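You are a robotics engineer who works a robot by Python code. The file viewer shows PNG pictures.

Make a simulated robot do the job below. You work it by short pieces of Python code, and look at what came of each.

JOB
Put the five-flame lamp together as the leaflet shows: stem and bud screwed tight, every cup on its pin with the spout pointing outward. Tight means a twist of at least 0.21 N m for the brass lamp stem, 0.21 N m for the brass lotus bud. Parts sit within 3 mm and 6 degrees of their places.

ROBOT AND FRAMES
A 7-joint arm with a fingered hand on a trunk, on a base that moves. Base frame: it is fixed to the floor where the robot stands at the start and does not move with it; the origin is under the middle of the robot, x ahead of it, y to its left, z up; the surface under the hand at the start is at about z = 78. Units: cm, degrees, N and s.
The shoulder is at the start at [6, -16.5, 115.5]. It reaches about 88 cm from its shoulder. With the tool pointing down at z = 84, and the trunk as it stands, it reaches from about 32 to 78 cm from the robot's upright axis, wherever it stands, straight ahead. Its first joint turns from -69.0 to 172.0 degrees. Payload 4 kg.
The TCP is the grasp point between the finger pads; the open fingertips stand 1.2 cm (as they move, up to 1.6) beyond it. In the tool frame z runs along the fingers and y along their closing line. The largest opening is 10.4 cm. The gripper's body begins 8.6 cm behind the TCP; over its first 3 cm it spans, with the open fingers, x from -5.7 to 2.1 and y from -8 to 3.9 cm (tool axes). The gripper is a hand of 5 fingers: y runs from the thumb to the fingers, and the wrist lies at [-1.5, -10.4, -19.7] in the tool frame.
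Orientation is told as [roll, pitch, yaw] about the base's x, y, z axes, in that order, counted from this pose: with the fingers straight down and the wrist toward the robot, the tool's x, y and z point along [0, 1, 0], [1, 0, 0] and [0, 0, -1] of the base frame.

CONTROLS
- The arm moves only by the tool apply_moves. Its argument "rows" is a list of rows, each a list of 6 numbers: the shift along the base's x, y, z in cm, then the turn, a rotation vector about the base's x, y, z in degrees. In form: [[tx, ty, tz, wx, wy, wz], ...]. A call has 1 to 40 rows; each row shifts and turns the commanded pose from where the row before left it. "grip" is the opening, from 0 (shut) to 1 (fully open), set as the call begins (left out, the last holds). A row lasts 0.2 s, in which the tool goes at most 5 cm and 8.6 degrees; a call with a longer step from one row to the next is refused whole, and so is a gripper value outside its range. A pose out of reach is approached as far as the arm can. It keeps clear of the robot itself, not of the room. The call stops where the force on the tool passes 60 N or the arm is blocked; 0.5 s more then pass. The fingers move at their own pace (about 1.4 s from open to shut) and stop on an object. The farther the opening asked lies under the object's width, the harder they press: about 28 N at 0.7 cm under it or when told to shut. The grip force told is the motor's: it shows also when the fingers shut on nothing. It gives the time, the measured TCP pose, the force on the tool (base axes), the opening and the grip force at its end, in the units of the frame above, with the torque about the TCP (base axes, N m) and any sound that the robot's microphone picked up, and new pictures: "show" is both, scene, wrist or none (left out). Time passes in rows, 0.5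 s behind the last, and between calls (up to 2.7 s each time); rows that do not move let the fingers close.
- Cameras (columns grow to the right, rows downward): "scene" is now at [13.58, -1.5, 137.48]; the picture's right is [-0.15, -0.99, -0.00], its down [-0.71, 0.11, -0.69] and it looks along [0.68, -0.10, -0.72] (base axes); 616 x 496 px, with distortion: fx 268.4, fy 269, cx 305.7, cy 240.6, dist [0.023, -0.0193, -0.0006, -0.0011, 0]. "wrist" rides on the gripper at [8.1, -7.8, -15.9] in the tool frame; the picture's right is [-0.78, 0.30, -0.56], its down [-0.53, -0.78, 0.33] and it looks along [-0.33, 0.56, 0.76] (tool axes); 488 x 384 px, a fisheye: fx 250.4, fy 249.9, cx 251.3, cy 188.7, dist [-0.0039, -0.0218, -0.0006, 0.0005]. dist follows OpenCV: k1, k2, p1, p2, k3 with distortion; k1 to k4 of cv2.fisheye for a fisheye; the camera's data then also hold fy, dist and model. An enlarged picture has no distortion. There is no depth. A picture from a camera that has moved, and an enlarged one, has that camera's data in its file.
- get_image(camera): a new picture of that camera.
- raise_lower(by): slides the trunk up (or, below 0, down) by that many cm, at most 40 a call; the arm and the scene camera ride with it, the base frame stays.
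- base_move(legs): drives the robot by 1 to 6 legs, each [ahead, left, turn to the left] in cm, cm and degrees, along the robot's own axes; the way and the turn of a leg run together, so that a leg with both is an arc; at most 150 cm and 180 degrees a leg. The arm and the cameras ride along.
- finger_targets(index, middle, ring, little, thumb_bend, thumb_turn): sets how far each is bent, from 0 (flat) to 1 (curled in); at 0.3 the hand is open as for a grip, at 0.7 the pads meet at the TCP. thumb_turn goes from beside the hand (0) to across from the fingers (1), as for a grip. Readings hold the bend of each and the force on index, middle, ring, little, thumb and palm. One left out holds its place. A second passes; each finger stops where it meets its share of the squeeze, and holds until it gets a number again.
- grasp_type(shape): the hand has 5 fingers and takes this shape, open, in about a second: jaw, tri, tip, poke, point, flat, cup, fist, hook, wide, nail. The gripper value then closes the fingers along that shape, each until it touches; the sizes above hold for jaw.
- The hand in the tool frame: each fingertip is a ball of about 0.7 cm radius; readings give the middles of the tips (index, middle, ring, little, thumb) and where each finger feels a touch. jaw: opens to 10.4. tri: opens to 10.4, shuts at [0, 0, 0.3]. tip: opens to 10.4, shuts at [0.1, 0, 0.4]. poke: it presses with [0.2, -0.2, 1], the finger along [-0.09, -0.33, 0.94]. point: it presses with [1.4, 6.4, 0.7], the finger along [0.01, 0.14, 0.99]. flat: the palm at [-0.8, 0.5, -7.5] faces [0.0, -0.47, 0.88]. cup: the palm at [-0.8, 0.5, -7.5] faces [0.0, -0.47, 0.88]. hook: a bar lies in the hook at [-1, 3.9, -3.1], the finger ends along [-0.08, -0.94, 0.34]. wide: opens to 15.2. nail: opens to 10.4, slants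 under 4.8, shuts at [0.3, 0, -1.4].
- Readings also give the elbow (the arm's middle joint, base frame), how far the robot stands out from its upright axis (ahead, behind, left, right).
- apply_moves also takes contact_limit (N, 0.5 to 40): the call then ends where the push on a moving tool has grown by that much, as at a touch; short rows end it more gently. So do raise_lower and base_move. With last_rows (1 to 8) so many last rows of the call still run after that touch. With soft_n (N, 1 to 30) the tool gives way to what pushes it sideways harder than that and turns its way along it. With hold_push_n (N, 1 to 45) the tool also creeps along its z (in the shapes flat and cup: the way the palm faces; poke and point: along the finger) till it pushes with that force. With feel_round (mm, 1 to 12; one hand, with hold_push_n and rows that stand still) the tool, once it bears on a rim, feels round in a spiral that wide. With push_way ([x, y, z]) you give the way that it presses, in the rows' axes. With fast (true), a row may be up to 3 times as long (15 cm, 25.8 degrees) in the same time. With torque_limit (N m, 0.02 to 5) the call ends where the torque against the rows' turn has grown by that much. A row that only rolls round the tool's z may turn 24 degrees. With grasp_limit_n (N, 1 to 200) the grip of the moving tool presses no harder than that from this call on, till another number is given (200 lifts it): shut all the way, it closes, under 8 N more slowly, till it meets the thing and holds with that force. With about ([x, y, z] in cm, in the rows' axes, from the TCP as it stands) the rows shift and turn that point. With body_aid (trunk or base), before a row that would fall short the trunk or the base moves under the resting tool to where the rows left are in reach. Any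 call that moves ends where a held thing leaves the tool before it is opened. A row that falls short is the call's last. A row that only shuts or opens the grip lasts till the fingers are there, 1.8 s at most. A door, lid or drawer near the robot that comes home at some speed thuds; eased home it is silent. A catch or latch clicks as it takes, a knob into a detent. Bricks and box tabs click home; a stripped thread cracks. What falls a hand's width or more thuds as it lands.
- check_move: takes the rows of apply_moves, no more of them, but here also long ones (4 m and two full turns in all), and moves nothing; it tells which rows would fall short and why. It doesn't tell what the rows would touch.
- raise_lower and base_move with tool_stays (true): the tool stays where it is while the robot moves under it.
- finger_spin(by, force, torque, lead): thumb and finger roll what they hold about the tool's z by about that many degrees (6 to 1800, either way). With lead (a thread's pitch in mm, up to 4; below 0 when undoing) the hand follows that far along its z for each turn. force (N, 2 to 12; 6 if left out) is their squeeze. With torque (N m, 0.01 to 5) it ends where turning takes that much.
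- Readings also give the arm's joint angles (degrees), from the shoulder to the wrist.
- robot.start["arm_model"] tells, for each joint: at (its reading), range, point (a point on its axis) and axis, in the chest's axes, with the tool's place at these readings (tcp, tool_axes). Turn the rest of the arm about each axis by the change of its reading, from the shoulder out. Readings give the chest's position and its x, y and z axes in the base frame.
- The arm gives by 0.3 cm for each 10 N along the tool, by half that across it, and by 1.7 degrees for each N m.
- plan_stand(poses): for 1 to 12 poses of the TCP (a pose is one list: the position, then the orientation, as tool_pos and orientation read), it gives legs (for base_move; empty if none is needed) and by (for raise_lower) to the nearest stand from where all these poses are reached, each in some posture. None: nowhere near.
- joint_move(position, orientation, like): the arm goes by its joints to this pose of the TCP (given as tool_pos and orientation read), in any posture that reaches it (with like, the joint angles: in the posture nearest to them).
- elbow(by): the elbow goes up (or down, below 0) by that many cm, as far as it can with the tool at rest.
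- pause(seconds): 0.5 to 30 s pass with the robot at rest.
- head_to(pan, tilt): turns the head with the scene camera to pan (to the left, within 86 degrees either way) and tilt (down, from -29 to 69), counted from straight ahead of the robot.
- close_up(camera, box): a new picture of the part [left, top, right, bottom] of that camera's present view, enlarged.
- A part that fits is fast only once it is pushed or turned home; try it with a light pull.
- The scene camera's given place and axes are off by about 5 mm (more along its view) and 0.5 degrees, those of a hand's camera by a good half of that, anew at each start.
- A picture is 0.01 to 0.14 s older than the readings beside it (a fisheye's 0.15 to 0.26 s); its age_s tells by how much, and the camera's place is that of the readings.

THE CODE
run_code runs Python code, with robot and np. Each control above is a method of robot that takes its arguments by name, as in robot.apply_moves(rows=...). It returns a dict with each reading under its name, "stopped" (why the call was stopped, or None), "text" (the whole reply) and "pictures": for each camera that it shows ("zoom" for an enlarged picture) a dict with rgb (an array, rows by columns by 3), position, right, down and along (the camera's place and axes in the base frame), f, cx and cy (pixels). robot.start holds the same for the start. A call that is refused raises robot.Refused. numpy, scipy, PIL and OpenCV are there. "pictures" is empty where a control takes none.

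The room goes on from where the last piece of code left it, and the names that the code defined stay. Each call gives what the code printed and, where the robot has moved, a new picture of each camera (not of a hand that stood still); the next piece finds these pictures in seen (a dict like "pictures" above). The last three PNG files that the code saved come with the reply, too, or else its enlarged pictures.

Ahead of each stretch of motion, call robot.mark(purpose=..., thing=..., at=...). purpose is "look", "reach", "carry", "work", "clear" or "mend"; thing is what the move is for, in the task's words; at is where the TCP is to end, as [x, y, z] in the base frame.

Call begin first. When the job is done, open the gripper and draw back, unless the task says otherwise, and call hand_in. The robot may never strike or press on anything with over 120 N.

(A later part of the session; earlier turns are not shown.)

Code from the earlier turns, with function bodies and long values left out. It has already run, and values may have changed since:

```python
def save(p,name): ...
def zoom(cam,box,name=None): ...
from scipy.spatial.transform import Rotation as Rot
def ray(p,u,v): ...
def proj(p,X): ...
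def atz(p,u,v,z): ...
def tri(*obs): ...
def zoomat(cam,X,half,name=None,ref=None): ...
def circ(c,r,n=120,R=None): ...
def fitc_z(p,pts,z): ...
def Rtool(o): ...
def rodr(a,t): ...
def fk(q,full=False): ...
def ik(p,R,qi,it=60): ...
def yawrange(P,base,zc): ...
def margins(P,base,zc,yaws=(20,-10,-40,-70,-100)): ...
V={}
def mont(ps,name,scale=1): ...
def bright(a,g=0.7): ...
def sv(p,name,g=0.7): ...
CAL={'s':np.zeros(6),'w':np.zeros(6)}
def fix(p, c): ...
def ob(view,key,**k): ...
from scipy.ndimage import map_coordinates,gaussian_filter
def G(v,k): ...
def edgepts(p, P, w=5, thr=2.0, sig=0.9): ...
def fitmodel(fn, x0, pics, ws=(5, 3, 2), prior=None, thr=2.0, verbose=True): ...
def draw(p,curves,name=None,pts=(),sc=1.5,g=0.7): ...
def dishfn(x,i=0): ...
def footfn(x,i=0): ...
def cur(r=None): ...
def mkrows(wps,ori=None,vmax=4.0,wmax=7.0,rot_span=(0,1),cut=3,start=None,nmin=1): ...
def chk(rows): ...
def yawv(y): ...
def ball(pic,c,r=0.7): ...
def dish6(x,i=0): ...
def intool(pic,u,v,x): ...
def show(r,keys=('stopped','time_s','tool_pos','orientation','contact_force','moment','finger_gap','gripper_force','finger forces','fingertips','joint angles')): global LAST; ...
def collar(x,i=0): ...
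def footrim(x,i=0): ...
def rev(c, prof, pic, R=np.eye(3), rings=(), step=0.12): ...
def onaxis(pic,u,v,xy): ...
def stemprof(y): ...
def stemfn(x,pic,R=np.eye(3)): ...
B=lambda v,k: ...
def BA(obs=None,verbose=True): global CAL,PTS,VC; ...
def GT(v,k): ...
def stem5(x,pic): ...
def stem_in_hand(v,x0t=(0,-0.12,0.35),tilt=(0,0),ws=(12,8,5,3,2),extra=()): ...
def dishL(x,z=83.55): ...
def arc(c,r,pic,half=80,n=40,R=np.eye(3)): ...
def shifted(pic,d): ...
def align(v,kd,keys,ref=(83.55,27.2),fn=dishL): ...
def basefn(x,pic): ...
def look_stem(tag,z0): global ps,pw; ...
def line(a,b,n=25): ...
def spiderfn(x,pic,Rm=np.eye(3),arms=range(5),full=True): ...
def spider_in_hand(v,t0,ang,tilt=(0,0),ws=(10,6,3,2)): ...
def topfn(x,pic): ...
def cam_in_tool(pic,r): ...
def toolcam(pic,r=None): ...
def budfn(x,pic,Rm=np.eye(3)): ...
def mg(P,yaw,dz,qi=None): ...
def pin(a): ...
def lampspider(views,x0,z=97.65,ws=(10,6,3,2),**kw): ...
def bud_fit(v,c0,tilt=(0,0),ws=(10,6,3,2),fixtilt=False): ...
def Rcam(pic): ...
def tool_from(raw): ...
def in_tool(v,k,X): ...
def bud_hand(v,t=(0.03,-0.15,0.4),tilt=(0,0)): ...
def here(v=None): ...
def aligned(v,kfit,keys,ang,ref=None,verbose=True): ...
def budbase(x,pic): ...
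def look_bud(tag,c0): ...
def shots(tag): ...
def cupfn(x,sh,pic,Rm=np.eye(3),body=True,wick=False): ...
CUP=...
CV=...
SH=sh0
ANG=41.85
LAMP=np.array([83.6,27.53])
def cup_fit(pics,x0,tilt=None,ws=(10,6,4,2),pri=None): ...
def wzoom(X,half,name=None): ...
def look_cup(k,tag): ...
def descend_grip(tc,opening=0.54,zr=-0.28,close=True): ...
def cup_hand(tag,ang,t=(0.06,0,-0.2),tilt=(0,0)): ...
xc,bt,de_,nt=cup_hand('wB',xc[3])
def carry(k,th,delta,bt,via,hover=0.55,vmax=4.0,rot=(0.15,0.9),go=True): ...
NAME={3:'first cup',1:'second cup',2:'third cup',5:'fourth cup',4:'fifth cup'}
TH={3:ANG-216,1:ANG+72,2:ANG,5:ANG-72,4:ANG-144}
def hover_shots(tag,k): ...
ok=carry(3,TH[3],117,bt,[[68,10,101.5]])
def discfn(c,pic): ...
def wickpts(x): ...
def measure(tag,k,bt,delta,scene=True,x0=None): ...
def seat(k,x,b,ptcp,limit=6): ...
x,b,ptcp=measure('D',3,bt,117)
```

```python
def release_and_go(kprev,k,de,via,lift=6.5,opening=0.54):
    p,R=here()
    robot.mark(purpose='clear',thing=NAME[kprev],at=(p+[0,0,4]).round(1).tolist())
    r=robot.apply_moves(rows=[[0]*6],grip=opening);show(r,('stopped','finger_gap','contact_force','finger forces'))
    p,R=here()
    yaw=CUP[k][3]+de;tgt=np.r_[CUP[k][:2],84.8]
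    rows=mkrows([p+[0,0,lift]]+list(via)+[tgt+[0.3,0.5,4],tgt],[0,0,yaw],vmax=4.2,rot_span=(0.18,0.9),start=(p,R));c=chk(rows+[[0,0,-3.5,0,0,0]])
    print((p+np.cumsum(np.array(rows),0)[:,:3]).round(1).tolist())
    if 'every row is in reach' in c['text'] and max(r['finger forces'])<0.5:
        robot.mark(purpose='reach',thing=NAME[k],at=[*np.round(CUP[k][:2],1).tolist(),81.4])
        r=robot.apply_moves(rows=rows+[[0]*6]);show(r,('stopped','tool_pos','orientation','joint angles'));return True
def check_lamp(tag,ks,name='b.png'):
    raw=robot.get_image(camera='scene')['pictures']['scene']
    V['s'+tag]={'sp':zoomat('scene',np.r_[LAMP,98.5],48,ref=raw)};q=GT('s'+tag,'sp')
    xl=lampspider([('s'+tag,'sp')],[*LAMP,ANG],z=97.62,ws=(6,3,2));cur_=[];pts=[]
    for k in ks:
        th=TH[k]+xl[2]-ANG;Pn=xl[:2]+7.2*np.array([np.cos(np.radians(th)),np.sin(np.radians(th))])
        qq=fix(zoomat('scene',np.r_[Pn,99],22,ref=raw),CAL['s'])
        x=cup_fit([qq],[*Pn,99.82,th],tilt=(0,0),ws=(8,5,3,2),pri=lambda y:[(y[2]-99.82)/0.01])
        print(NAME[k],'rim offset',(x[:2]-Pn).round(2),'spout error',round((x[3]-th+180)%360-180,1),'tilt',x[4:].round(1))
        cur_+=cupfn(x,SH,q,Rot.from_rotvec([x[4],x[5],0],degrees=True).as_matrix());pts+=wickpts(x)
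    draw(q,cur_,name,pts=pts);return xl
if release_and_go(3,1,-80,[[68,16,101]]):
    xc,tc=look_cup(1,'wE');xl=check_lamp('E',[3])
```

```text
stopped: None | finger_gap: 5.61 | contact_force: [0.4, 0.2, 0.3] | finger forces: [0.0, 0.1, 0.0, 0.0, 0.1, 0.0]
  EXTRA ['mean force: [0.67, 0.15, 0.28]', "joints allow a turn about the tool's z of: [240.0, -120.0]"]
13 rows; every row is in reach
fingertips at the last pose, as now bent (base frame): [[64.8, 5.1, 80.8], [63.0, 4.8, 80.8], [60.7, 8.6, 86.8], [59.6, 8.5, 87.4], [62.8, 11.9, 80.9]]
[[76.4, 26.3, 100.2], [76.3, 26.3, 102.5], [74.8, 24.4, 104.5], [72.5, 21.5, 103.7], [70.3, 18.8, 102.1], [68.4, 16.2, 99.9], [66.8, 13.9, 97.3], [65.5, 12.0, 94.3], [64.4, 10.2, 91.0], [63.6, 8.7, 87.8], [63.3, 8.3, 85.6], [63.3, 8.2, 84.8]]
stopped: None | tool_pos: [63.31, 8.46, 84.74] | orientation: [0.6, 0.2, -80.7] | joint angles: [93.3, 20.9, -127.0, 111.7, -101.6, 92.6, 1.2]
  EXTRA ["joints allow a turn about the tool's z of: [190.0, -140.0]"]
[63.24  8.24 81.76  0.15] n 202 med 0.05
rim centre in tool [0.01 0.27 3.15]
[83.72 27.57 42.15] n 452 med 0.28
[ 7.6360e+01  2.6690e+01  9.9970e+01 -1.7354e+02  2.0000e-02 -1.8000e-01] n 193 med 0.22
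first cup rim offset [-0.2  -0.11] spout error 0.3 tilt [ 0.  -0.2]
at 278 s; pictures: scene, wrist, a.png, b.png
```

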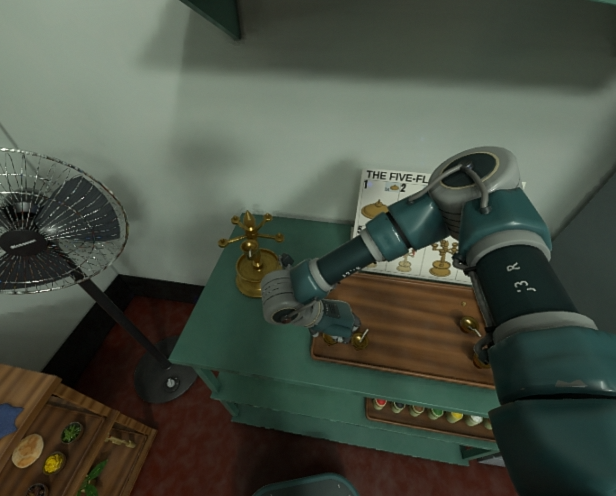

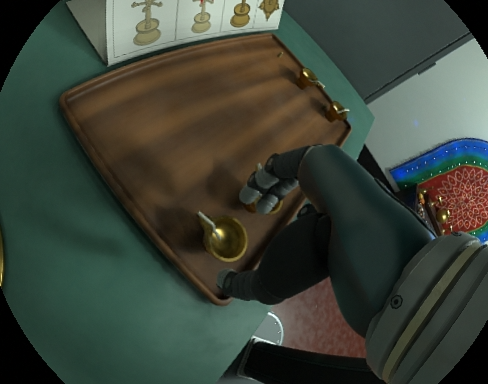

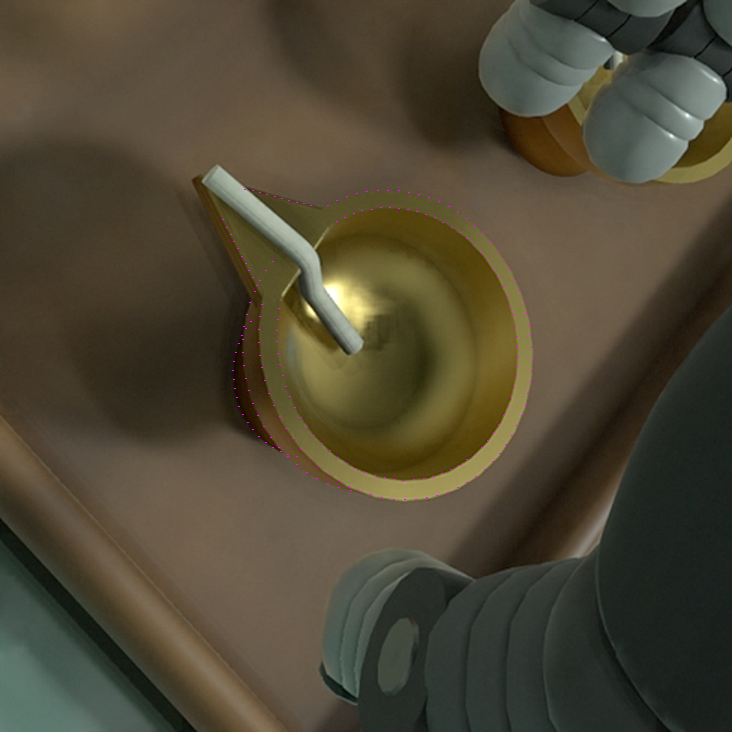

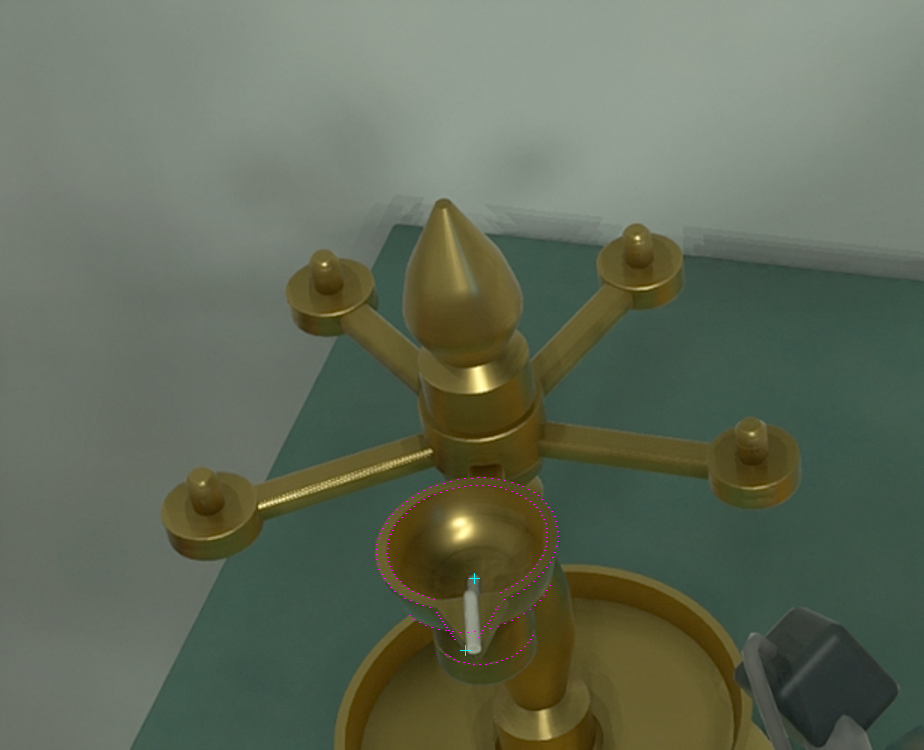

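```python
def wick_tip(q,guess,rad=22):
    # centre of the far end of the pale wick near the guessed pixel
    a=q['rgb'].astype(float);sat=(a.max(2)-a.min(2))/(a.max(2)+1);m=(sat<0.3)&(a.max(2)>np.percentile(a.max(2),50))
    return m
def spout_check(k,xl,raw=None,name=None):
    raw=raw or robot.get_image(camera='scene')['pictures']['scene']
    th=TH[k]+xl[2]-ANG;Pn=xl[:2]+7.2*np.array([np.cos(np.radians(th)),np.sin(np.radians(th))])
    q=fix(zoomat('scene',np.r_[Pn,99],22,ref=raw),CAL['s'])
    x=fitmodel(lambda y,i:cupfn([y[0],y[1],99.82,y[2]],SH,q),[*Pn,th],[q],ws=(8,5,3,2))
    print(NAME[k],'rim offset',(x[:2]-Pn).round(2),'spout error',round((x[2]-th+180)%360-180,1))
    tips=[wickpts([x[0],x[1],99.82,th+e,0,0])[1] for e in(-6,0,6)]
    return draw(q,cupfn([x[0],x[1],99.82,x[2]],SH,q),name,pts=tips,sc=1.3)
ANGn=xl[2];spout_check(3,xl,name='a.png');
```

```text
[  76.5    26.73 -173.61] n 191 med 0.27
first cup rim offset [-0.06 -0.08] spout error 0.2
at 278 s; pictures: a.png
```

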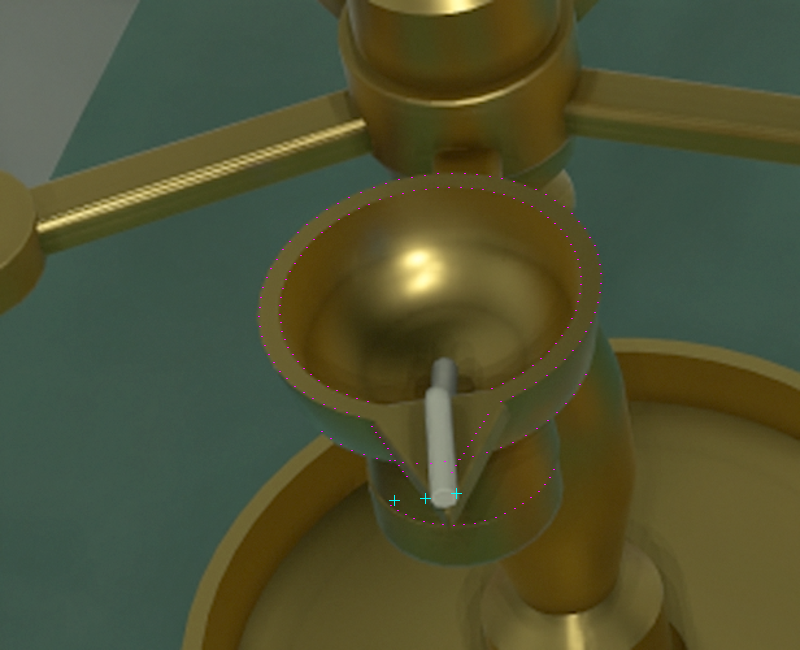

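```python
def wick_angle(q,c,a0,Rm=np.eye(3),span=14,rr=(2.1,3.35),hh=(0.15,0.18)):
    a=q['rgb'].astype(float);pale=gaussian_filter(a[...,2]/(a[...,0]*0.5+a[...,1]*0.5+8)*np.sqrt(a[...,2]),1.0)
    A=np.arange(a0-span,a0+span,0.25);S=[]
    t=np.linspace(0,1,14);r=rr[0]+t*(rr[1]-rr[0]);h=hh[0]+t*(hh[1]-hh[0])
    for an in np.radians(A):
        P=np.array(c)+np.stack([r*np.cos(an),r*np.sin(an),h],1)@Rm.T
        uv=proj(q,P);tt=uv[-1]-uv[0];tt/=np.linalg.norm(tt);nn=np.array([tt[1],-tt[0]]);px=0.14*q['f']/((P[0]-q['position'])@q['along'])
        sm=lambda o:map_coordinates(pale,[uv[:,1]+o*px*nn[1],uv[:,0]+o*px*nn[0]],order=1).mean()
        S.append((sm(-0.7)+sm(0)+sm(0.7))/3-(sm(-1.4)+sm(1.4))/2)
    S=np.array(S);j=S.argmax();m=S>S[j]*0.7;m&=np.abs(A-A[j])<3
    return round(float((A[m]*S[m]).sum()/S[m].sum()),1),round(float(S[j]),2)
for k in CUP: print(k,CUP[k][3],[wick_angle(G(*v),CUP[k][:3],CUP[k][3]) for v in CV[k]])
raw=robot.get_image(camera='scene')['pictures']['scene']
q=fix(zoomat('scene',[76.5,26.75,99],22,ref=raw),CAL['s'])
print('first cup',wick_angle(q,[76.5,26.73,99.82],-174),'arm',TH[3]+xl[2]-ANG)
```

```text
1 -0.7 [(-1.1, 6.01), (-1.3, 7.07), (-0.6, 7.74), (-0.3, 5.58), (-0.4, 6.84)]
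2 -40.9 [(-41.3, 6.32), (-41.3, 6.64), (-40.5, 7.27), (-41.0, 5.7), (-41.5, 4.92)]
3 -176.2 [(-175.8, 8.16), (-175.5, 7.69), (-175.4, 4.7), (-176.1, 7.66), (-175.0, 4.54)]
4 -164.8 [(-164.5, 6.23), (-165.1, 5.27), (-164.9, 7.23), (-165.8, 6.93), (-164.7, 5.72)]
5 -122.8 [(-122.9, 6.88), (-123.6, 5.05), (-122.3, 5.28), (-122.3, 7.24)]
first cup (-170.2, 6.5) arm -173.84815139912766
at 278 s; pictures: 326_zoom.png
```

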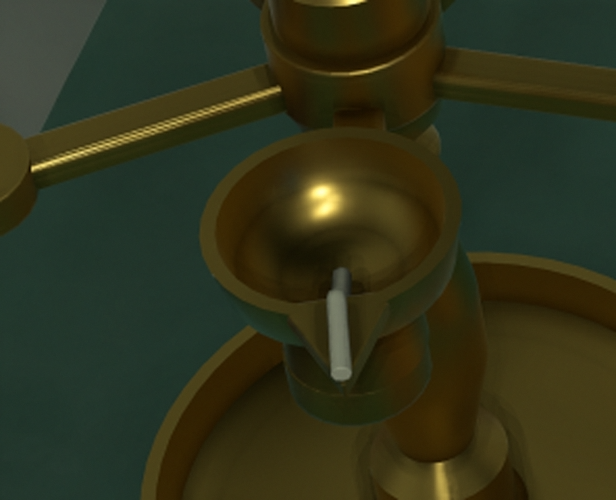

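```python
qD=GT('sD','cup');xx=fitmodel(lambda y,i:cupfn([y[0],y[1],99.87,-174],SH,qD,body=False)[:2],[76.45,26.7],[qD]);print('held',wick_angle(qD,[*xx,99.87],-174))
ANG=42.15;TH={3:ANG-216,1:ANG+72,2:ANG,5:ANG-72,4:ANG-144}
descend_grip(tc+[0,0.05,0],opening=0.495)
xc,bt,de_,nt=cup_hand('wF',-0.7,t=(0.06,-0.15,-0.28))
print(wick_angle(GT('wF','cup'),xc[:3],xc[3],Rot.from_rotvec([xc[4],xc[5],0],degrees=True).as_matrix()))
```

```text
[76.42 26.71] n 107 med 0.61
held (-172.2, 5.99)
stopped: None | tool_pos: [63.3, 8.15, 81.2] | contact_force: [-0.3, 0.7, 0.2] | finger_gap: 5.04 | finger forces: [0.0, 0.4, 0.0, 0.1, 0.0, 0.1]
  EXTRA ['touch: [-, [-1.21, 5.19, -0.35], -, -, -]', "joints allow a turn about the tool's z of: [190.0, -80.0]"]
stopped: None | time_s: 281.1 | tool_pos: [63.29, 8.16, 81.22] | orientation: [0.6, 0.3, -80.7] | contact_force: [0.2, 0.5, -0.8] | moment: [0.01, -0.02, 0.04] | finger_gap: 3.07 | gripper_force: 10.2 | finger forces: [5.3, 4.0, 0.0, 0.0, 8.7, 0.0] | fingertips: [[0.94, 2.23, 0.36], [-0.82, 2.15, 0.4], [-2.44, -0.7, -6.2], [-3.59, -0.82, -6.8], [0.14, -2.43, 0.25]] | joint angles: [89.1, 19.9, -129.1, 108.3, -105.1, 90.1, 1.6]
  EXTRA ['mean force: [0.23, 0.06, 0.01]', 'touch: [[0.88, 1.78, 0.21], [-0.57, 1.7, 0.31], -, -, [0.17, -1.93, 0.19]]', "joints allow a turn about the tool's z of: [190.0, -80.0]"]
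[63.33  8.27 81.74  5.01  0.74  1.32] n 188 med 0.23
rim in tool [ 0.17 -0.13 -0.52] bottom in tool [ 0.07 -0.17  2.48] delta -85.7
(-1.1, 5.91)
at 281 s; pictures: scene, wrist, a.png
```

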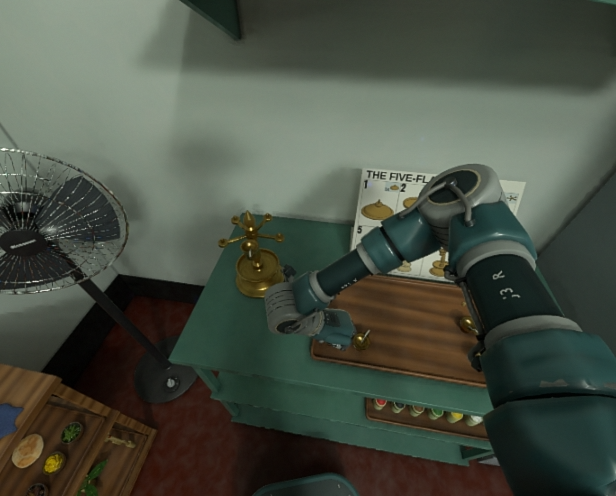

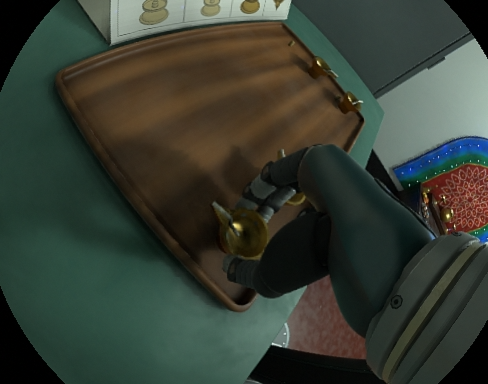

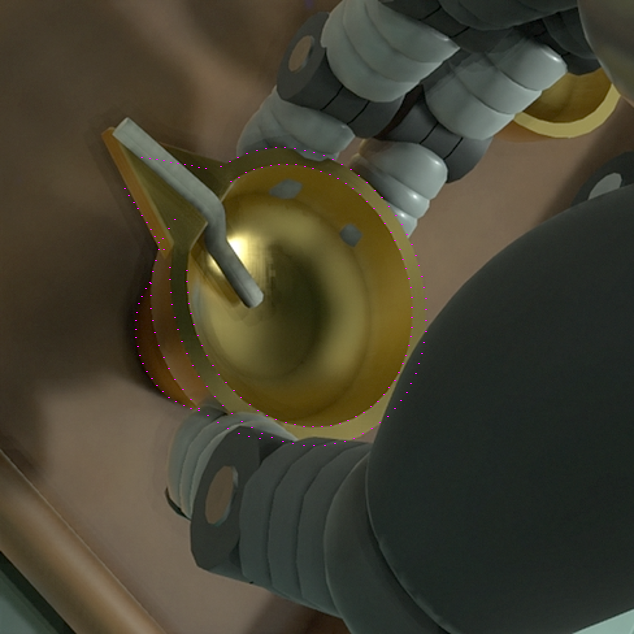

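```python
def measure(tag,k,bt,delta,scene=True,wick='ws'):
    Pn=pin(TH[k]);qs=[];angs=[]
    for v in (['w'+tag,'s'+tag] if scene else ['w'+tag]):
        x=lampspider([(v,'sp'),(v,'cup')],[*LAMP,ANG],z=97.62,ws=(8,5,3,2));angs.append(x[2])
        pk=x[:2]+7.2*np.array([np.cos(np.radians(TH[k]+x[2]-ANG)),np.sin(np.radians(TH[k]+x[2]-ANG))])
        q=GT(v,'cup');pd=fitmodel(lambda y,i:discfn(y,q),pk,[q],ws=(6,3,2),prior=lambda y:(y-pk)/0.03,verbose=False)
        print(v,'pin by ring',pk.round(2),'by disc',pd.round(2));qs.append(shifted(q,Pn-pd))
        if v[0]=='w': dsh=Pn-pd
    p_,R_=tool_from(V['w'+tag]['cup']);yaw=np.degrees(np.arctan2(R_[1,1],R_[0,1]))
    x0=np.r_[p_+np.r_[dsh,0]+R_@bt+[0,0,3],yaw-delta,0,0]
    def fit(pics,x0,ws):
        def fn(y,i):
            c=cupfn([*y[:3],x0[3]],SH,pics[i],Rot.from_rotvec([y[3],y[4],0],degrees=True).as_matrix());return c[:2]+c[4:]
        y=fitmodel(fn,np.r_[x0[:3],x0[4:]],pics,ws=ws);return np.r_[y[:3],x0[3],y[3:]]
    x=fit(qs[:1],x0,(10,6,3,2))
    if scene: x=fit(qs,x,(8,5,3,2))
    Rm=Rot.from_rotvec([x[4],x[5],0],degrees=True).as_matrix();b=x[:3]-3*Rm[:,2]
    wa=[wick_angle(q,x[:3],x0[3],Rm) for q in qs];print('wick',wa,'by grip',x0[3].round(1))
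    good=[a for (a,s),c in zip(wa,'ws') if s>4 and c in wick]
    if good: x[3]=np.mean(good)
    x[3]-=np.mean(angs)-ANG
    print('bottom offset',(b[:2]-Pn).round(2),'height over disc',round(b[2]-96.82,2),'spout error',round((x[3]-TH[k]+180)%360-180,1),'tilt',x[4:].round(1),'TCP',p_.round(2))
    mont([draw(q,cupfn(x,SH,q,Rm)+discfn(Pn,q),pts=wickpts(x),sc=1.3) for q in qs],'a.png')
    return x,b,p_+np.r_[dsh,0]
DE=-79.6
if carry(1,TH[1],DE,bt,[[67,23,105.5]]):
    hover_shots('G',1);x,b,ptcp=measure('G',1,bt,DE)
```

```text
25 rows; every row is in reach
fingertips at the last pose, as now bent (base frame): [[82.3, 36.1, 100.5], [83.3, 34.5, 100.5], [81.9, 31.6, 107.1], [82.4, 30.7, 107.7], [79.0, 32.8, 100.6]]
[[63.2, 8.1, 81.6], [63.2, 8.1, 82.9], [63.2, 8.3, 84.9], [63.4, 8.8, 86.9], [63.6, 9.8, 88.8], [63.9, 10.9, 90.6], [64.2, 12.1, 92.3], [64.5, 13.4, 93.9], [64.9, 14.7, 95.5], [65.2, 16.0, 97.1], [65.6, 17.4, 98.7], [66.2, 18.8, 100.1], [66.9, 20.3, 101.5], [67.8, 21.8, 102.7], [68.8, 23.4, 103.6], [70.1, 24.9, 104.3], [71.5, 26.4, 104.8], [73.0, 27.9, 104.9], [74.7, 29.2, 104.7], [76.3, 30.5, 104.5], [77.9, 31.8, 104.2], [79.5, 33.1, 103.7], [80.7, 34.1, 102.6], [80.8, 34.1, 101.3], [80.8, 34.1, 100.9]]
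stopped: None | time_s: 286.6 | tool_pos: [81.27, 34.21, 100.94] | orientation: [-0.2, -0.1, 34.5] | contact_force: [-0.2, -0.7, -0.3] | moment: [0.01, 0.02, -0.01] | finger_gap: 3.1 | gripper_force: 10.2 | finger forces: [5.1, 3.9, 0.0, 0.1, 8.3, 0.1] | fingertips: [[0.94, 2.23, 0.36], [-0.91, 2.01, 0.29], [-2.49, -0.52, -6.56], [-3.7, -0.6, -7.13], [0.14, -2.43, 0.25]] | joint angles: [103.3, 11.4, -111.6, 82.7, -105.4, 47.5, -125.0]
  EXTRA ['touch: [[0.83, 1.7, 0.34], [-0.54, 1.74, 0.37], -, -, [0.18, -1.8, 0.21]]', "joints allow a turn about the tool's z of: [100.0, -20.0]"]
[83.47 27.5  41.98] n 455 med 0.51
wG pin by ring [80.54 34.08] by disc [80.51 34.04]
[83.68 27.57 42.11] n 610 med 0.27
sG pin by ring [80.74 34.15] by disc [80.74 34.17]
[ 81.03  34.51 101.5   -1.23  -0.51] n 169 med 0.21
[ 81.03  34.51 101.49  -1.08  -0.62] n 287 med 0.25
wick [(114.3, 7.75), (114.8, 4.83)] by grip 114.1
bottom offset [0.41 0.36] height over disc 1.67 spout error 0.5 tilt [-1.1 -0.6] TCP [ 81.1   34.37 100.97]
at 287 s; pictures: scene, wrist, a.png
```

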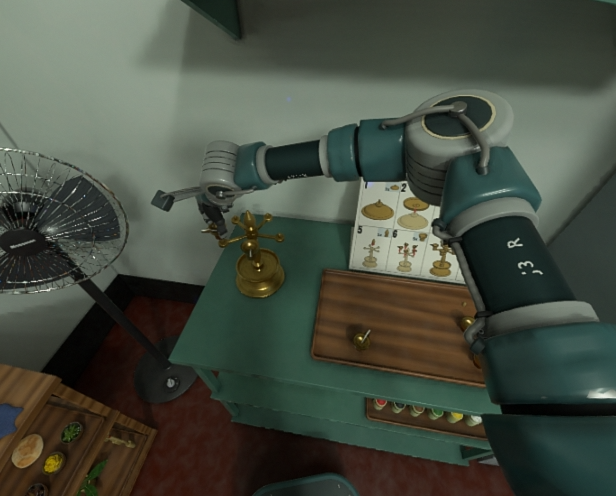

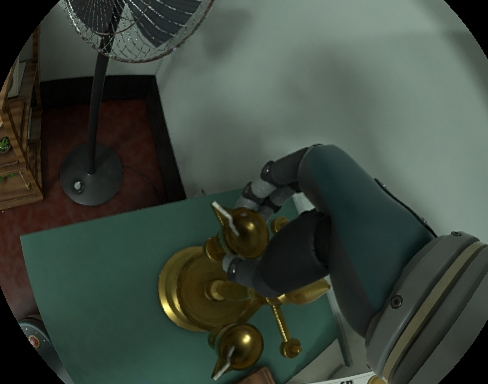

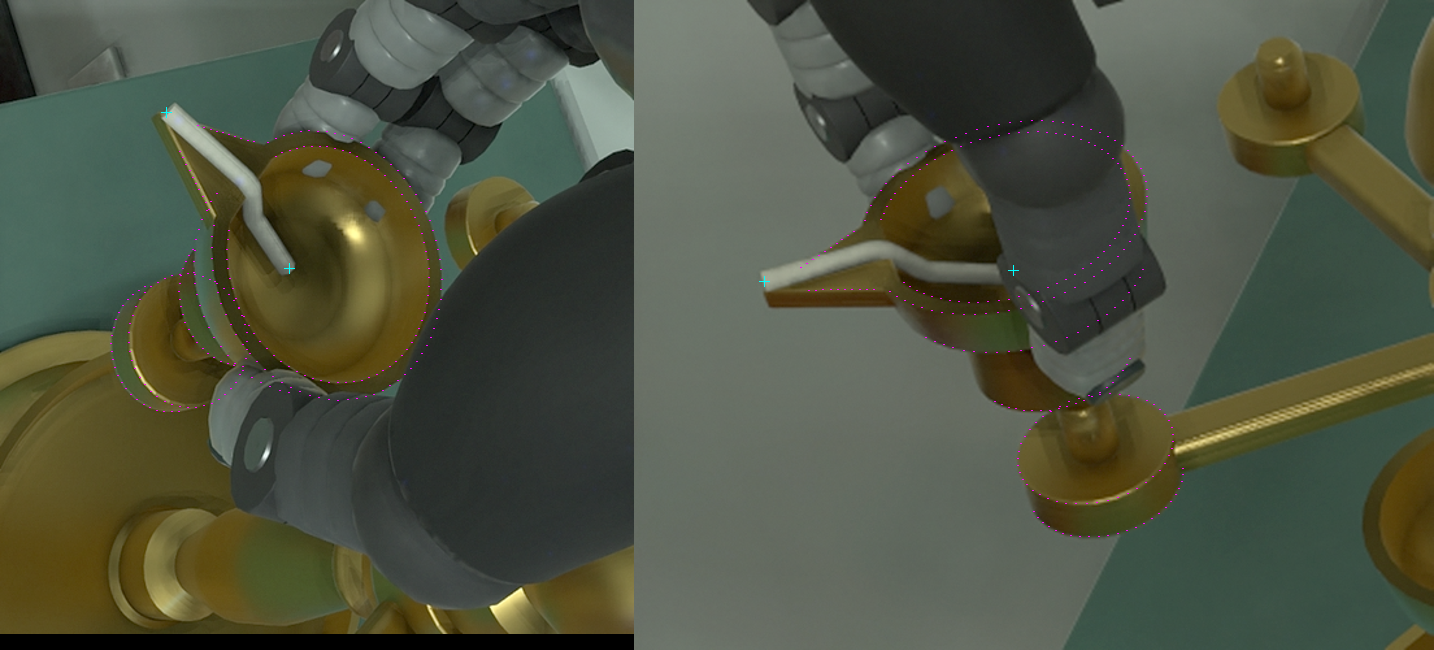

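```python
def trim(k,x,b,ptcp,gain=1.0,h=1.27):
    Pn=pin(TH[k]);o=(Pn-b[:2])*gain;e=-((x[3]-TH[k]+180)%360-180);dz=min(0,h-(b[2]-96.82))
    rows=[[o[0]*.5,o[1]*.5,dz*.4,-x[4]*0.4,-x[5]*0.4,e/2],[o[0]*.5,o[1]*.5,dz*.6,-x[4]*0.4,-x[5]*0.4,e/2],[0]*6]
    r=robot.apply_moves(rows=np.round(rows,3).tolist(),about=(b-ptcp).round(2).tolist());show(r,('stopped','tool_pos','contact_force'))
trim(1,x,b,ptcp,gain=0.85,h=1.3)
hover_shots('H',1);x,b,ptcp=measure('H',1,bt,DE)
```

```text
stopped: None | tool_pos: [80.73, 33.77, 100.67] | contact_force: [-0.4, 0.0, -0.9]
  EXTRA ['touch: [[0.77, 1.64, 0.27], [-0.58, 1.71, 0.25], -, -, [0.15, -1.82, 0.22]]', "joints allow a turn about the tool's z of: [110.0, -20.0]"]
[83.64 27.44 42.17] n 453 med 0.48
wH pin by ring [80.69 34.01] by disc [80.68 34.02]
[83.69 27.58 42.11] n 602 med 0.26
sH pin by ring [80.75 34.15] by disc [80.74 34.17]
[ 8.0540e+01  3.4100e+01  1.0125e+02 -3.4000e-01  6.0000e-02] n 171 med 0.23
[ 80.62  34.08 101.12  -0.77  -0.75] n 273 med 0.54
wick [(113.2, 7.5), (114.2, 4.81)] by grip 113.7
bottom offset [ 0.   -0.06] height over disc 1.3 spout error -0.4 tilt [-0.8 -0.8] TCP [ 80.78  33.94 100.72]
at 287 s; pictures: scene, wrist, a.png
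```

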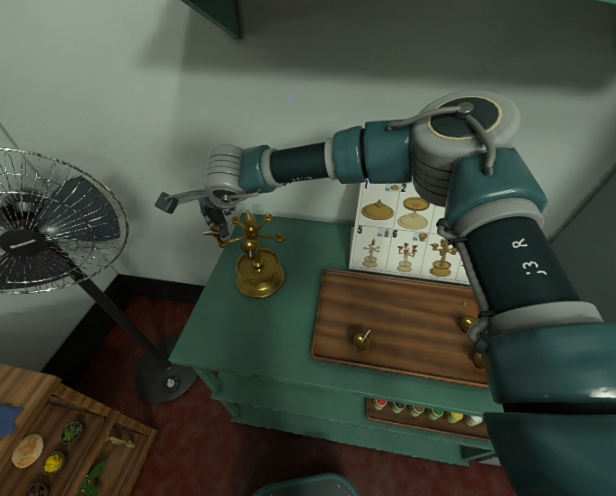

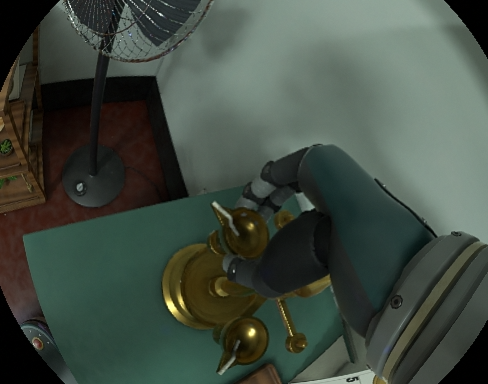

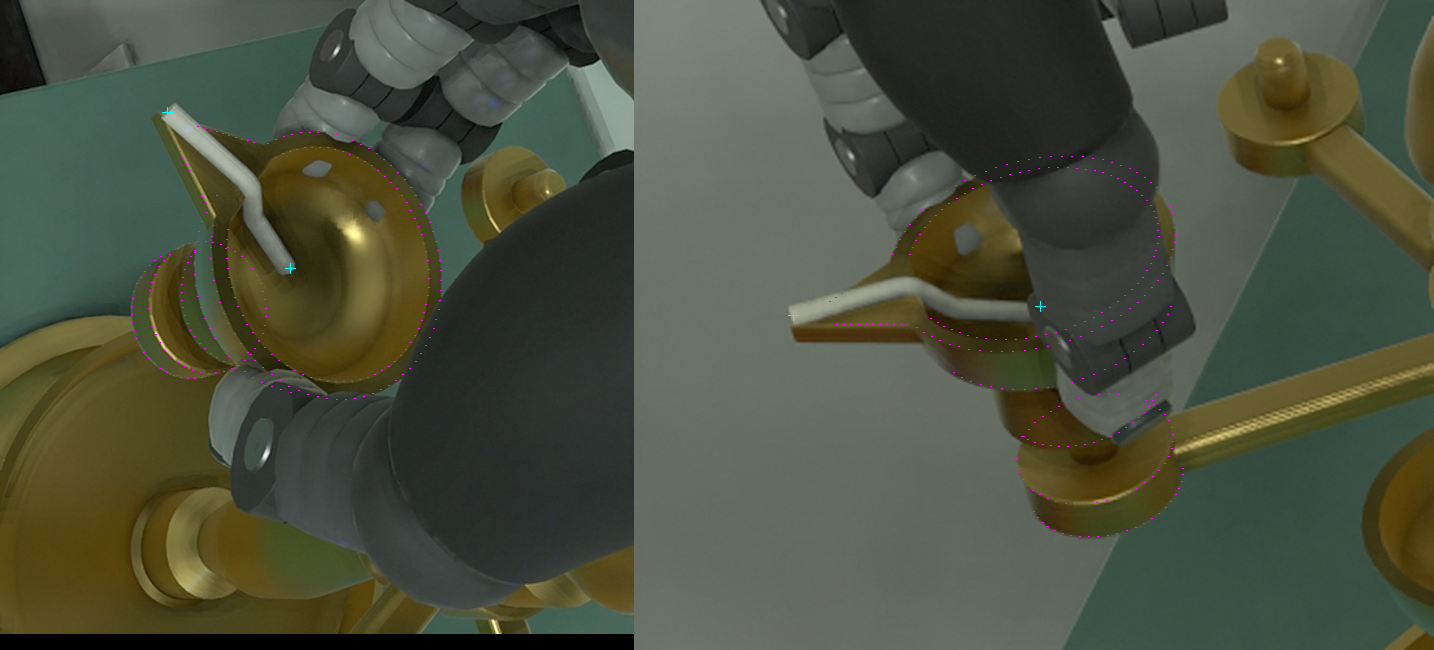

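```python
def seat(k,x,b,ptcp,limit=4):
    Pn=pin(TH[k]);o=Pn-b[:2];e=-((x[3]-TH[k]+180)%360-180);h=b[2]-96.82
    rows=[[o[0]*0.8,o[1]*0.8,-0.08,0,0,e if abs(e)>0.7 else 0]]+[[0,0,-0.18,0,0,0]]*int(np.ceil((h+0.35)/0.18))
    r=robot.apply_moves(rows=np.round(rows,3).tolist(),contact_limit=limit,about=(b-ptcp).round(2).tolist());show(r);return r
r=seat(1,x,b,ptcp)
hover_shots('I',1);x,b,ptcp=measure('I',1,bt,DE)
```

```text
stopped: stopped in row 11: the force on the tool changed by as much as was asked; the commanded pose now lies on the row's line, as far along as the tool got | time_s: 290.1 | tool_pos: [80.72, 33.81, 99.24] | orientation: [0.8, 0.1, 34.1] | contact_force: [-0.2, 0.3, 0.0] | moment: [0.01, -0.02, -0.01] | finger_gap: 3.12 | gripper_force: 9.9 | finger forces: [5.2, 4.2, 0.0, 0.0, 8.5, 0.0] | fingertips: [[0.83, 2.23, 0.4], [-0.91, 2.01, 0.29], [-2.49, -0.52, -6.56], [-3.7, -0.6, -7.13], [0.01, -2.41, 0.29]] | joint angles: [101.9, 12.4, -112.4, 84.4, -108.1, 46.3, -122.1]
  EXTRA ['touch: [[0.75, 1.7, 0.33], [-0.58, 1.77, 0.2], -, -, [0.07, -1.82, 0.21]]', "joints allow a turn about the tool's z of: [110.0, -20.0]", "stopped in row 11: the force on the tool changed by as much as was asked; the commanded pose now lies on the row's line, as far along as the tool got"]
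[83.68 27.46 42.55] n 440 med 0.49
wI pin by ring [80.69 34.01] by disc [80.69 34.01]
[83.67 27.56 42.6 ] n 594 med 0.27
sI pin by ring [80.68 34.1 ] by disc [80.67 34.13]
[80.61 34.12 99.9  -0.34 -0.26] n 173 med 0.23
[80.64 34.11 99.84 -0.45 -0.36] n 280 med 0.25
wick [(113.7, 7.38), (114.2, 4.8)] by grip 113.7
bottom offset [ 0.01 -0.01] height over disc 0.02 spout error -0.6 tilt [-0.4 -0.4] TCP [80.86 33.96 99.33]
at 290 s; pictures: scene, wrist, a.png
```

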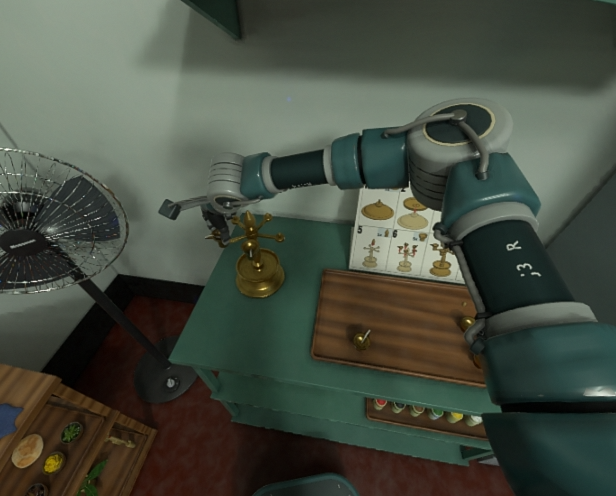

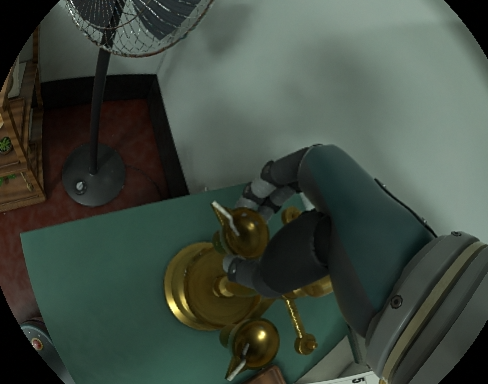

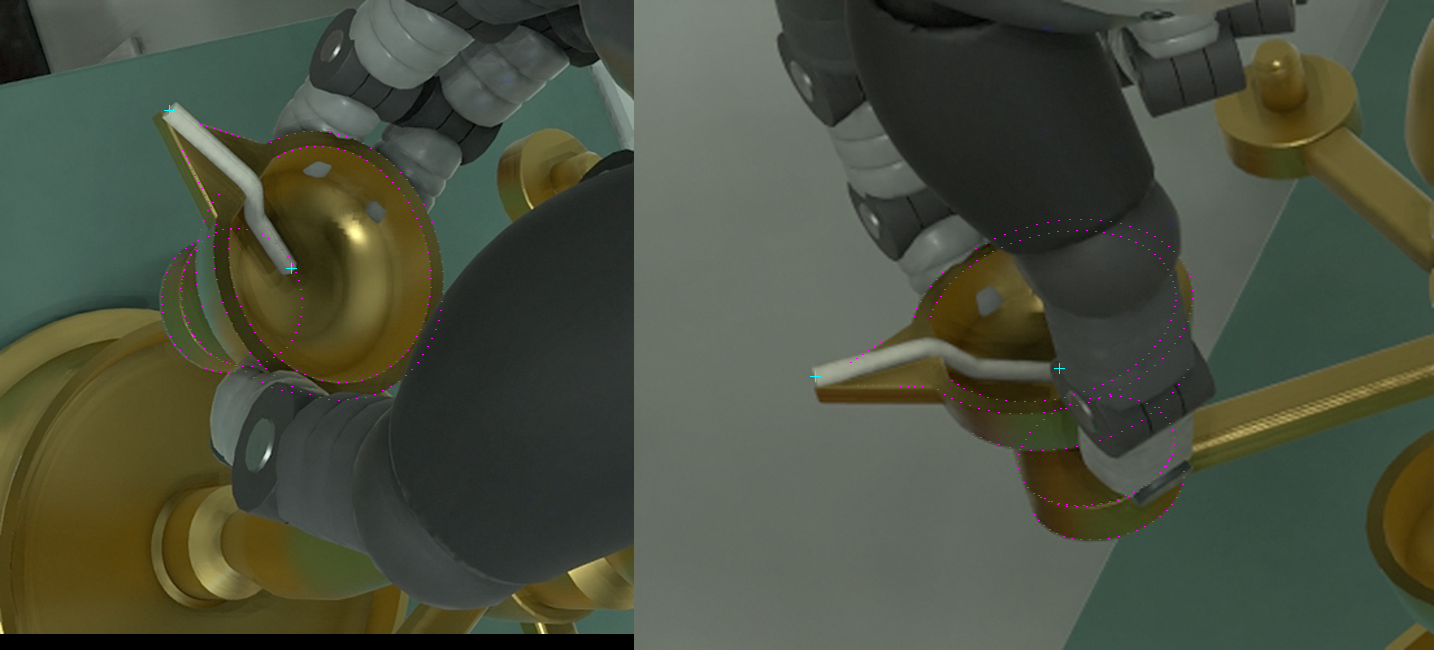

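```python
def set_ang(a):
    global ANG,TH
    ANG=a;TH={3:ANG-216,1:ANG+72,2:ANG,5:ANG-72,4:ANG-144}
set_ang(42.58)
def release(k,tag,opening=0.52):
    p,R=here()
    robot.mark(purpose='clear',thing=NAME[k],at=(p+[0,0,5]).round(1).tolist())
    r=robot.apply_moves(rows=[[0]*6],grip=opening);show(r,('stopped','finger_gap','contact_force','finger forces'))
    hover_shots(tag,k);return measure(tag,k,bt,DE)
x,b,ptcp=release(1,'J')
raw=robot.get_image(camera='scene')['pictures']['scene']
q=fix(zoomat('scene',CUP[2][:3],22,ref=raw),CAL['s'])
y2=fitmodel(lambda y,i:cupfn([y[0],y[1],81.68,-41],SH,q)[:2],CUP[2][:2],[q],ws=(12,8,4,2));print(y2-CUP[2][:2],wick_angle(q,[*y2,81.68],-41))
```

```text
stopped: None | finger_gap: 5.38 | contact_force: [-0.3, -0.2, 0.0] | finger forces: [0.0, 0.0, 0.1, 0.0, 0.1, 0.0]
  EXTRA ['mean force: [0.13, 0.12, 0.33]', "joints allow a turn about the tool's z of: [110.0, -20.0]"]
[83.73 27.43 42.73] n 404 med 0.49
wJ pin by ring [80.72 33.97] by disc [80.69 34.  ]
[83.67 27.55 42.74] n 566 med 0.31
sJ pin by ring [80.66 34.09] by disc [80.66 34.14]
[ 8.052e+01  3.410e+01  9.993e+01  8.000e-02 -1.300e-01] n 175 med 0.21
[80.58 34.09 99.85 -0.2  -0.35] n 271 med 0.26
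wick [(114.1, 7.33), (114.7, 4.86)] by grip 113.7
bottom offset [-0.01 -0.  ] height over disc 0.03 spout error -0.3 tilt [-0.2 -0.4] TCP [80.82 33.97 99.3 ]
[61.88  1.42] n 95 med 0.53
[-0.11194014 -0.06547291] (-47.1, 5.89)
at 292 s; pictures: scene, wrist, a.png
```

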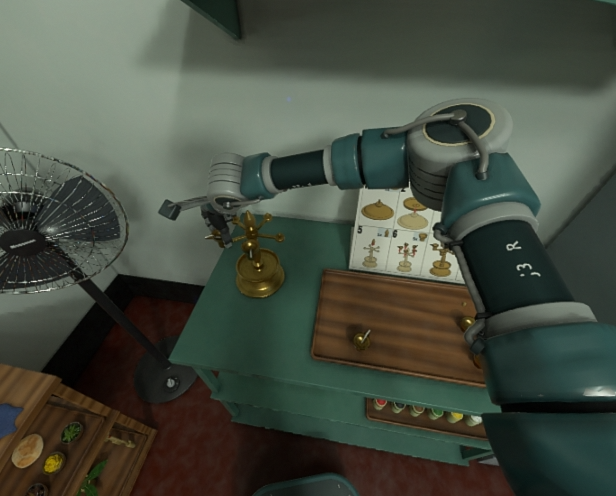

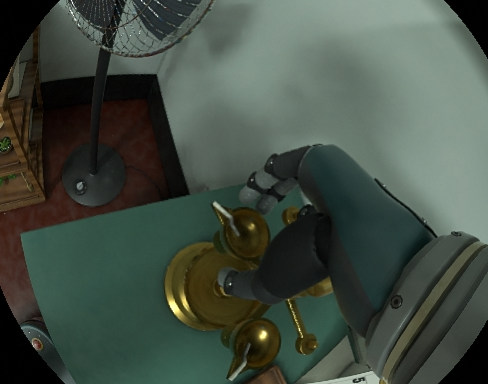

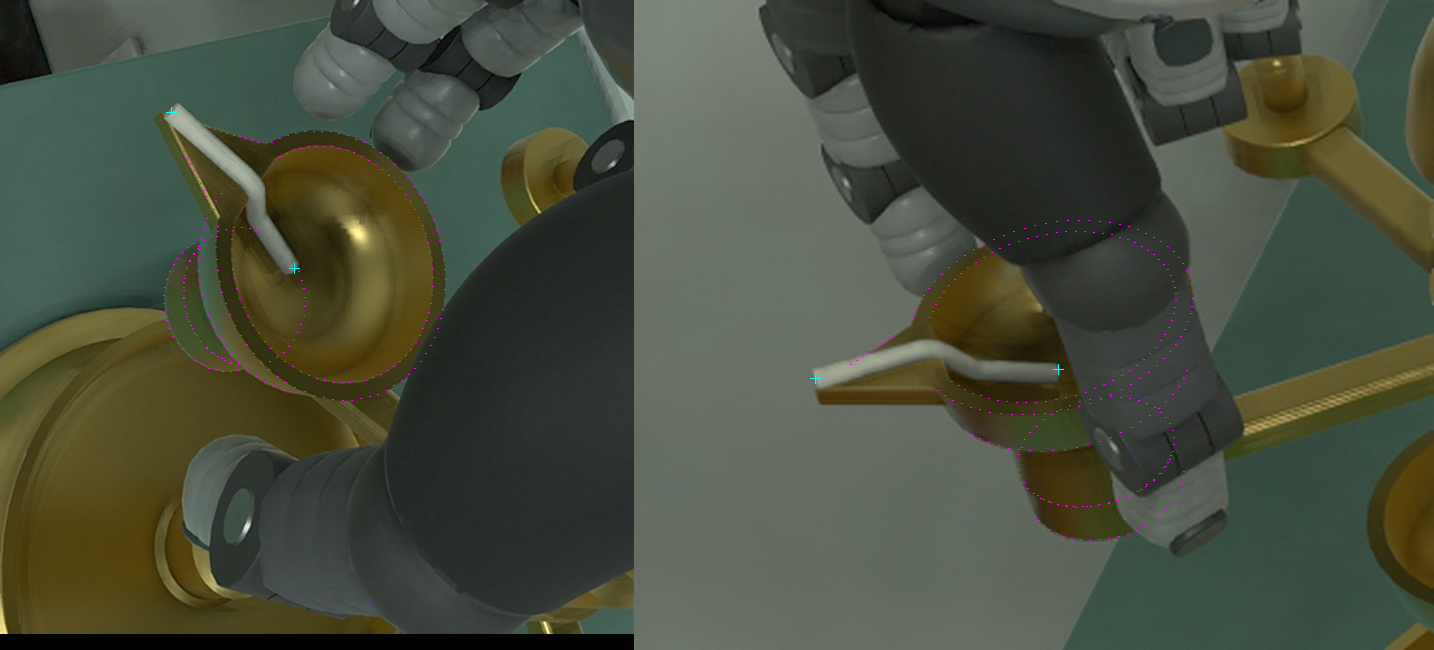

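```python
set_ang(42.73);CUP[2]=np.array([61.85,1.4,81.68,-47.1])
def go_to_cup(k,de,via,lift=6.5,opening=0.56,rot=(0.18,0.92)):
    p,R=here()
    yaw=CUP[k][3]+de;tgt=np.r_[CUP[k][:2],84.8]
    rows=mkrows([p+[0,0,lift]]+list(via)+[tgt+[0.3,0.5,4],tgt],[0,0,yaw],vmax=4.2,wmax=8.3,rot_span=rot,start=(p,R));c=chk(rows+[[0,0,-3.5,0,0,0]])
    S=np.cumsum(np.array(rows),0);print(np.c_[p+S[:,:3],S[:,5]].round(1).tolist())
    if 'every row is in reach' in c['text']:
        robot.mark(purpose='reach',thing=NAME[k],at=[*np.round(CUP[k][:2],1).tolist(),81.4])
        r=robot.apply_moves(rows=rows+[[0]*6]);show(r,('stopped','tool_pos','orientation','joint angles'));return True
def lamp_report(ks,name='b.png'):
    raw=robot.get_image(camera='scene')['pictures']['scene']
    V['sZ']={'sp':zoomat('scene',np.r_[LAMP,98.5],50,ref=raw)};q0_=GT('sZ','sp')
    xl=lampspider([('sZ','sp')],[83.67,27.56,ANG],z=97.62,ws=(5,3,2));cur_=[];pts=[]
    for k in ks:
        th=TH[k]+xl[2]-ANG;Pn=xl[:2]+7.2*np.array([np.cos(np.radians(th)),np.sin(np.radians(th))])
        q=fix(zoomat('scene',np.r_[Pn,99],22,ref=raw),CAL['s'])
        y=fitmodel(lambda y,i:cupfn([y[0],y[1],99.84,th],SH,q)[:2],Pn,[q],ws=(10,6,3,2),verbose=False)
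        a,s=wick_angle(q,[*y,99.84],th)
        print(NAME[k],'rim offset',(y-Pn).round(2),'spout error',round(a-th,1),'score',s)
        cur_+=cupfn([*y,99.84,a],SH,q0_);pts+=wickpts([*y,99.84,a,0,0])[1:]
    draw(q0_,cur_,name,pts=pts);return xl
if go_to_cup(2,-60,[[68,23,104]],lift=7):
    xc,tc=look_cup(2,'wK');print(wick_angle(GT('wK','cup'),xc[:3],-47));xl=lamp_report([3,1])
```

```text
27 rows; every row is in reach
fingertips at the last pose, as now bent (base frame): [[61.6, -2.3, 80.8], [59.9, -1.8, 80.8], [59.6, 2.6, 86.8], [58.4, 3.1, 87.5], [62.8, 4.6, 80.9]]
[[80.8, 34.0, 99.7, -0.0], [80.8, 34.0, 101.0, -0.0], [80.7, 33.9, 103.1, -0.0], [79.8, 33.1, 104.8, -0.0], [78.2, 31.8, 105.4, -0.0], [76.6, 30.3, 105.4, -4.2], [74.9, 28.9, 105.2, -12.3], [73.3, 27.5, 104.9, -20.5], [71.9, 26.0, 104.4, -28.6], [70.6, 24.4, 103.7, -36.7], [69.4, 22.7, 102.9, -44.8], [68.5, 21.0, 102.0, -52.9], [67.6, 19.3, 101.0, -61.1], [66.8, 17.6, 99.9, -69.2], [66.1, 15.9, 98.8, -77.3], [65.6, 14.1, 97.6, -85.4], [65.1, 12.4, 96.4, -93.5], [64.6, 10.7, 95.1, -101.7], [64.1, 9.0, 93.9, -109.8], [63.6, 7.3, 92.6, -117.9], [63.2, 5.7, 91.2, -126.0], [62.7, 4.1, 89.8, -134.1], [62.3, 2.6, 88.3, -141.2], [62.0, 1.6, 86.5, -141.2], [61.9, 1.5, 85.2, -141.2], [61.9, 1.4, 84.8, -141.2]]
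stopped: None | tool_pos: [61.86, 1.44, 84.73] | orientation: [0.2, 0.2, -107.2] | joint angles: [92.2, 33.3, -126.3, 111.5, -93.5, 92.7, 13.1]
  EXTRA ["joints allow a turn about the tool's z of: [180.0, -100.0]"]
[ 61.59   1.28  81.28 -44.31] n 126 med 0.7
rim centre in tool [-0.02  0.12  3.52]
(-41.1, 5.18)
[83.7  27.55 42.65] n 448 med 0.27
first cup rim offset [-0.06 -0.06] spout error 3.6 score 6.52
second cup rim offset [-0.07  0.03] spout error -0.1 score 5.37
at 298 s; pictures: scene, wrist, a.png, b.png
```

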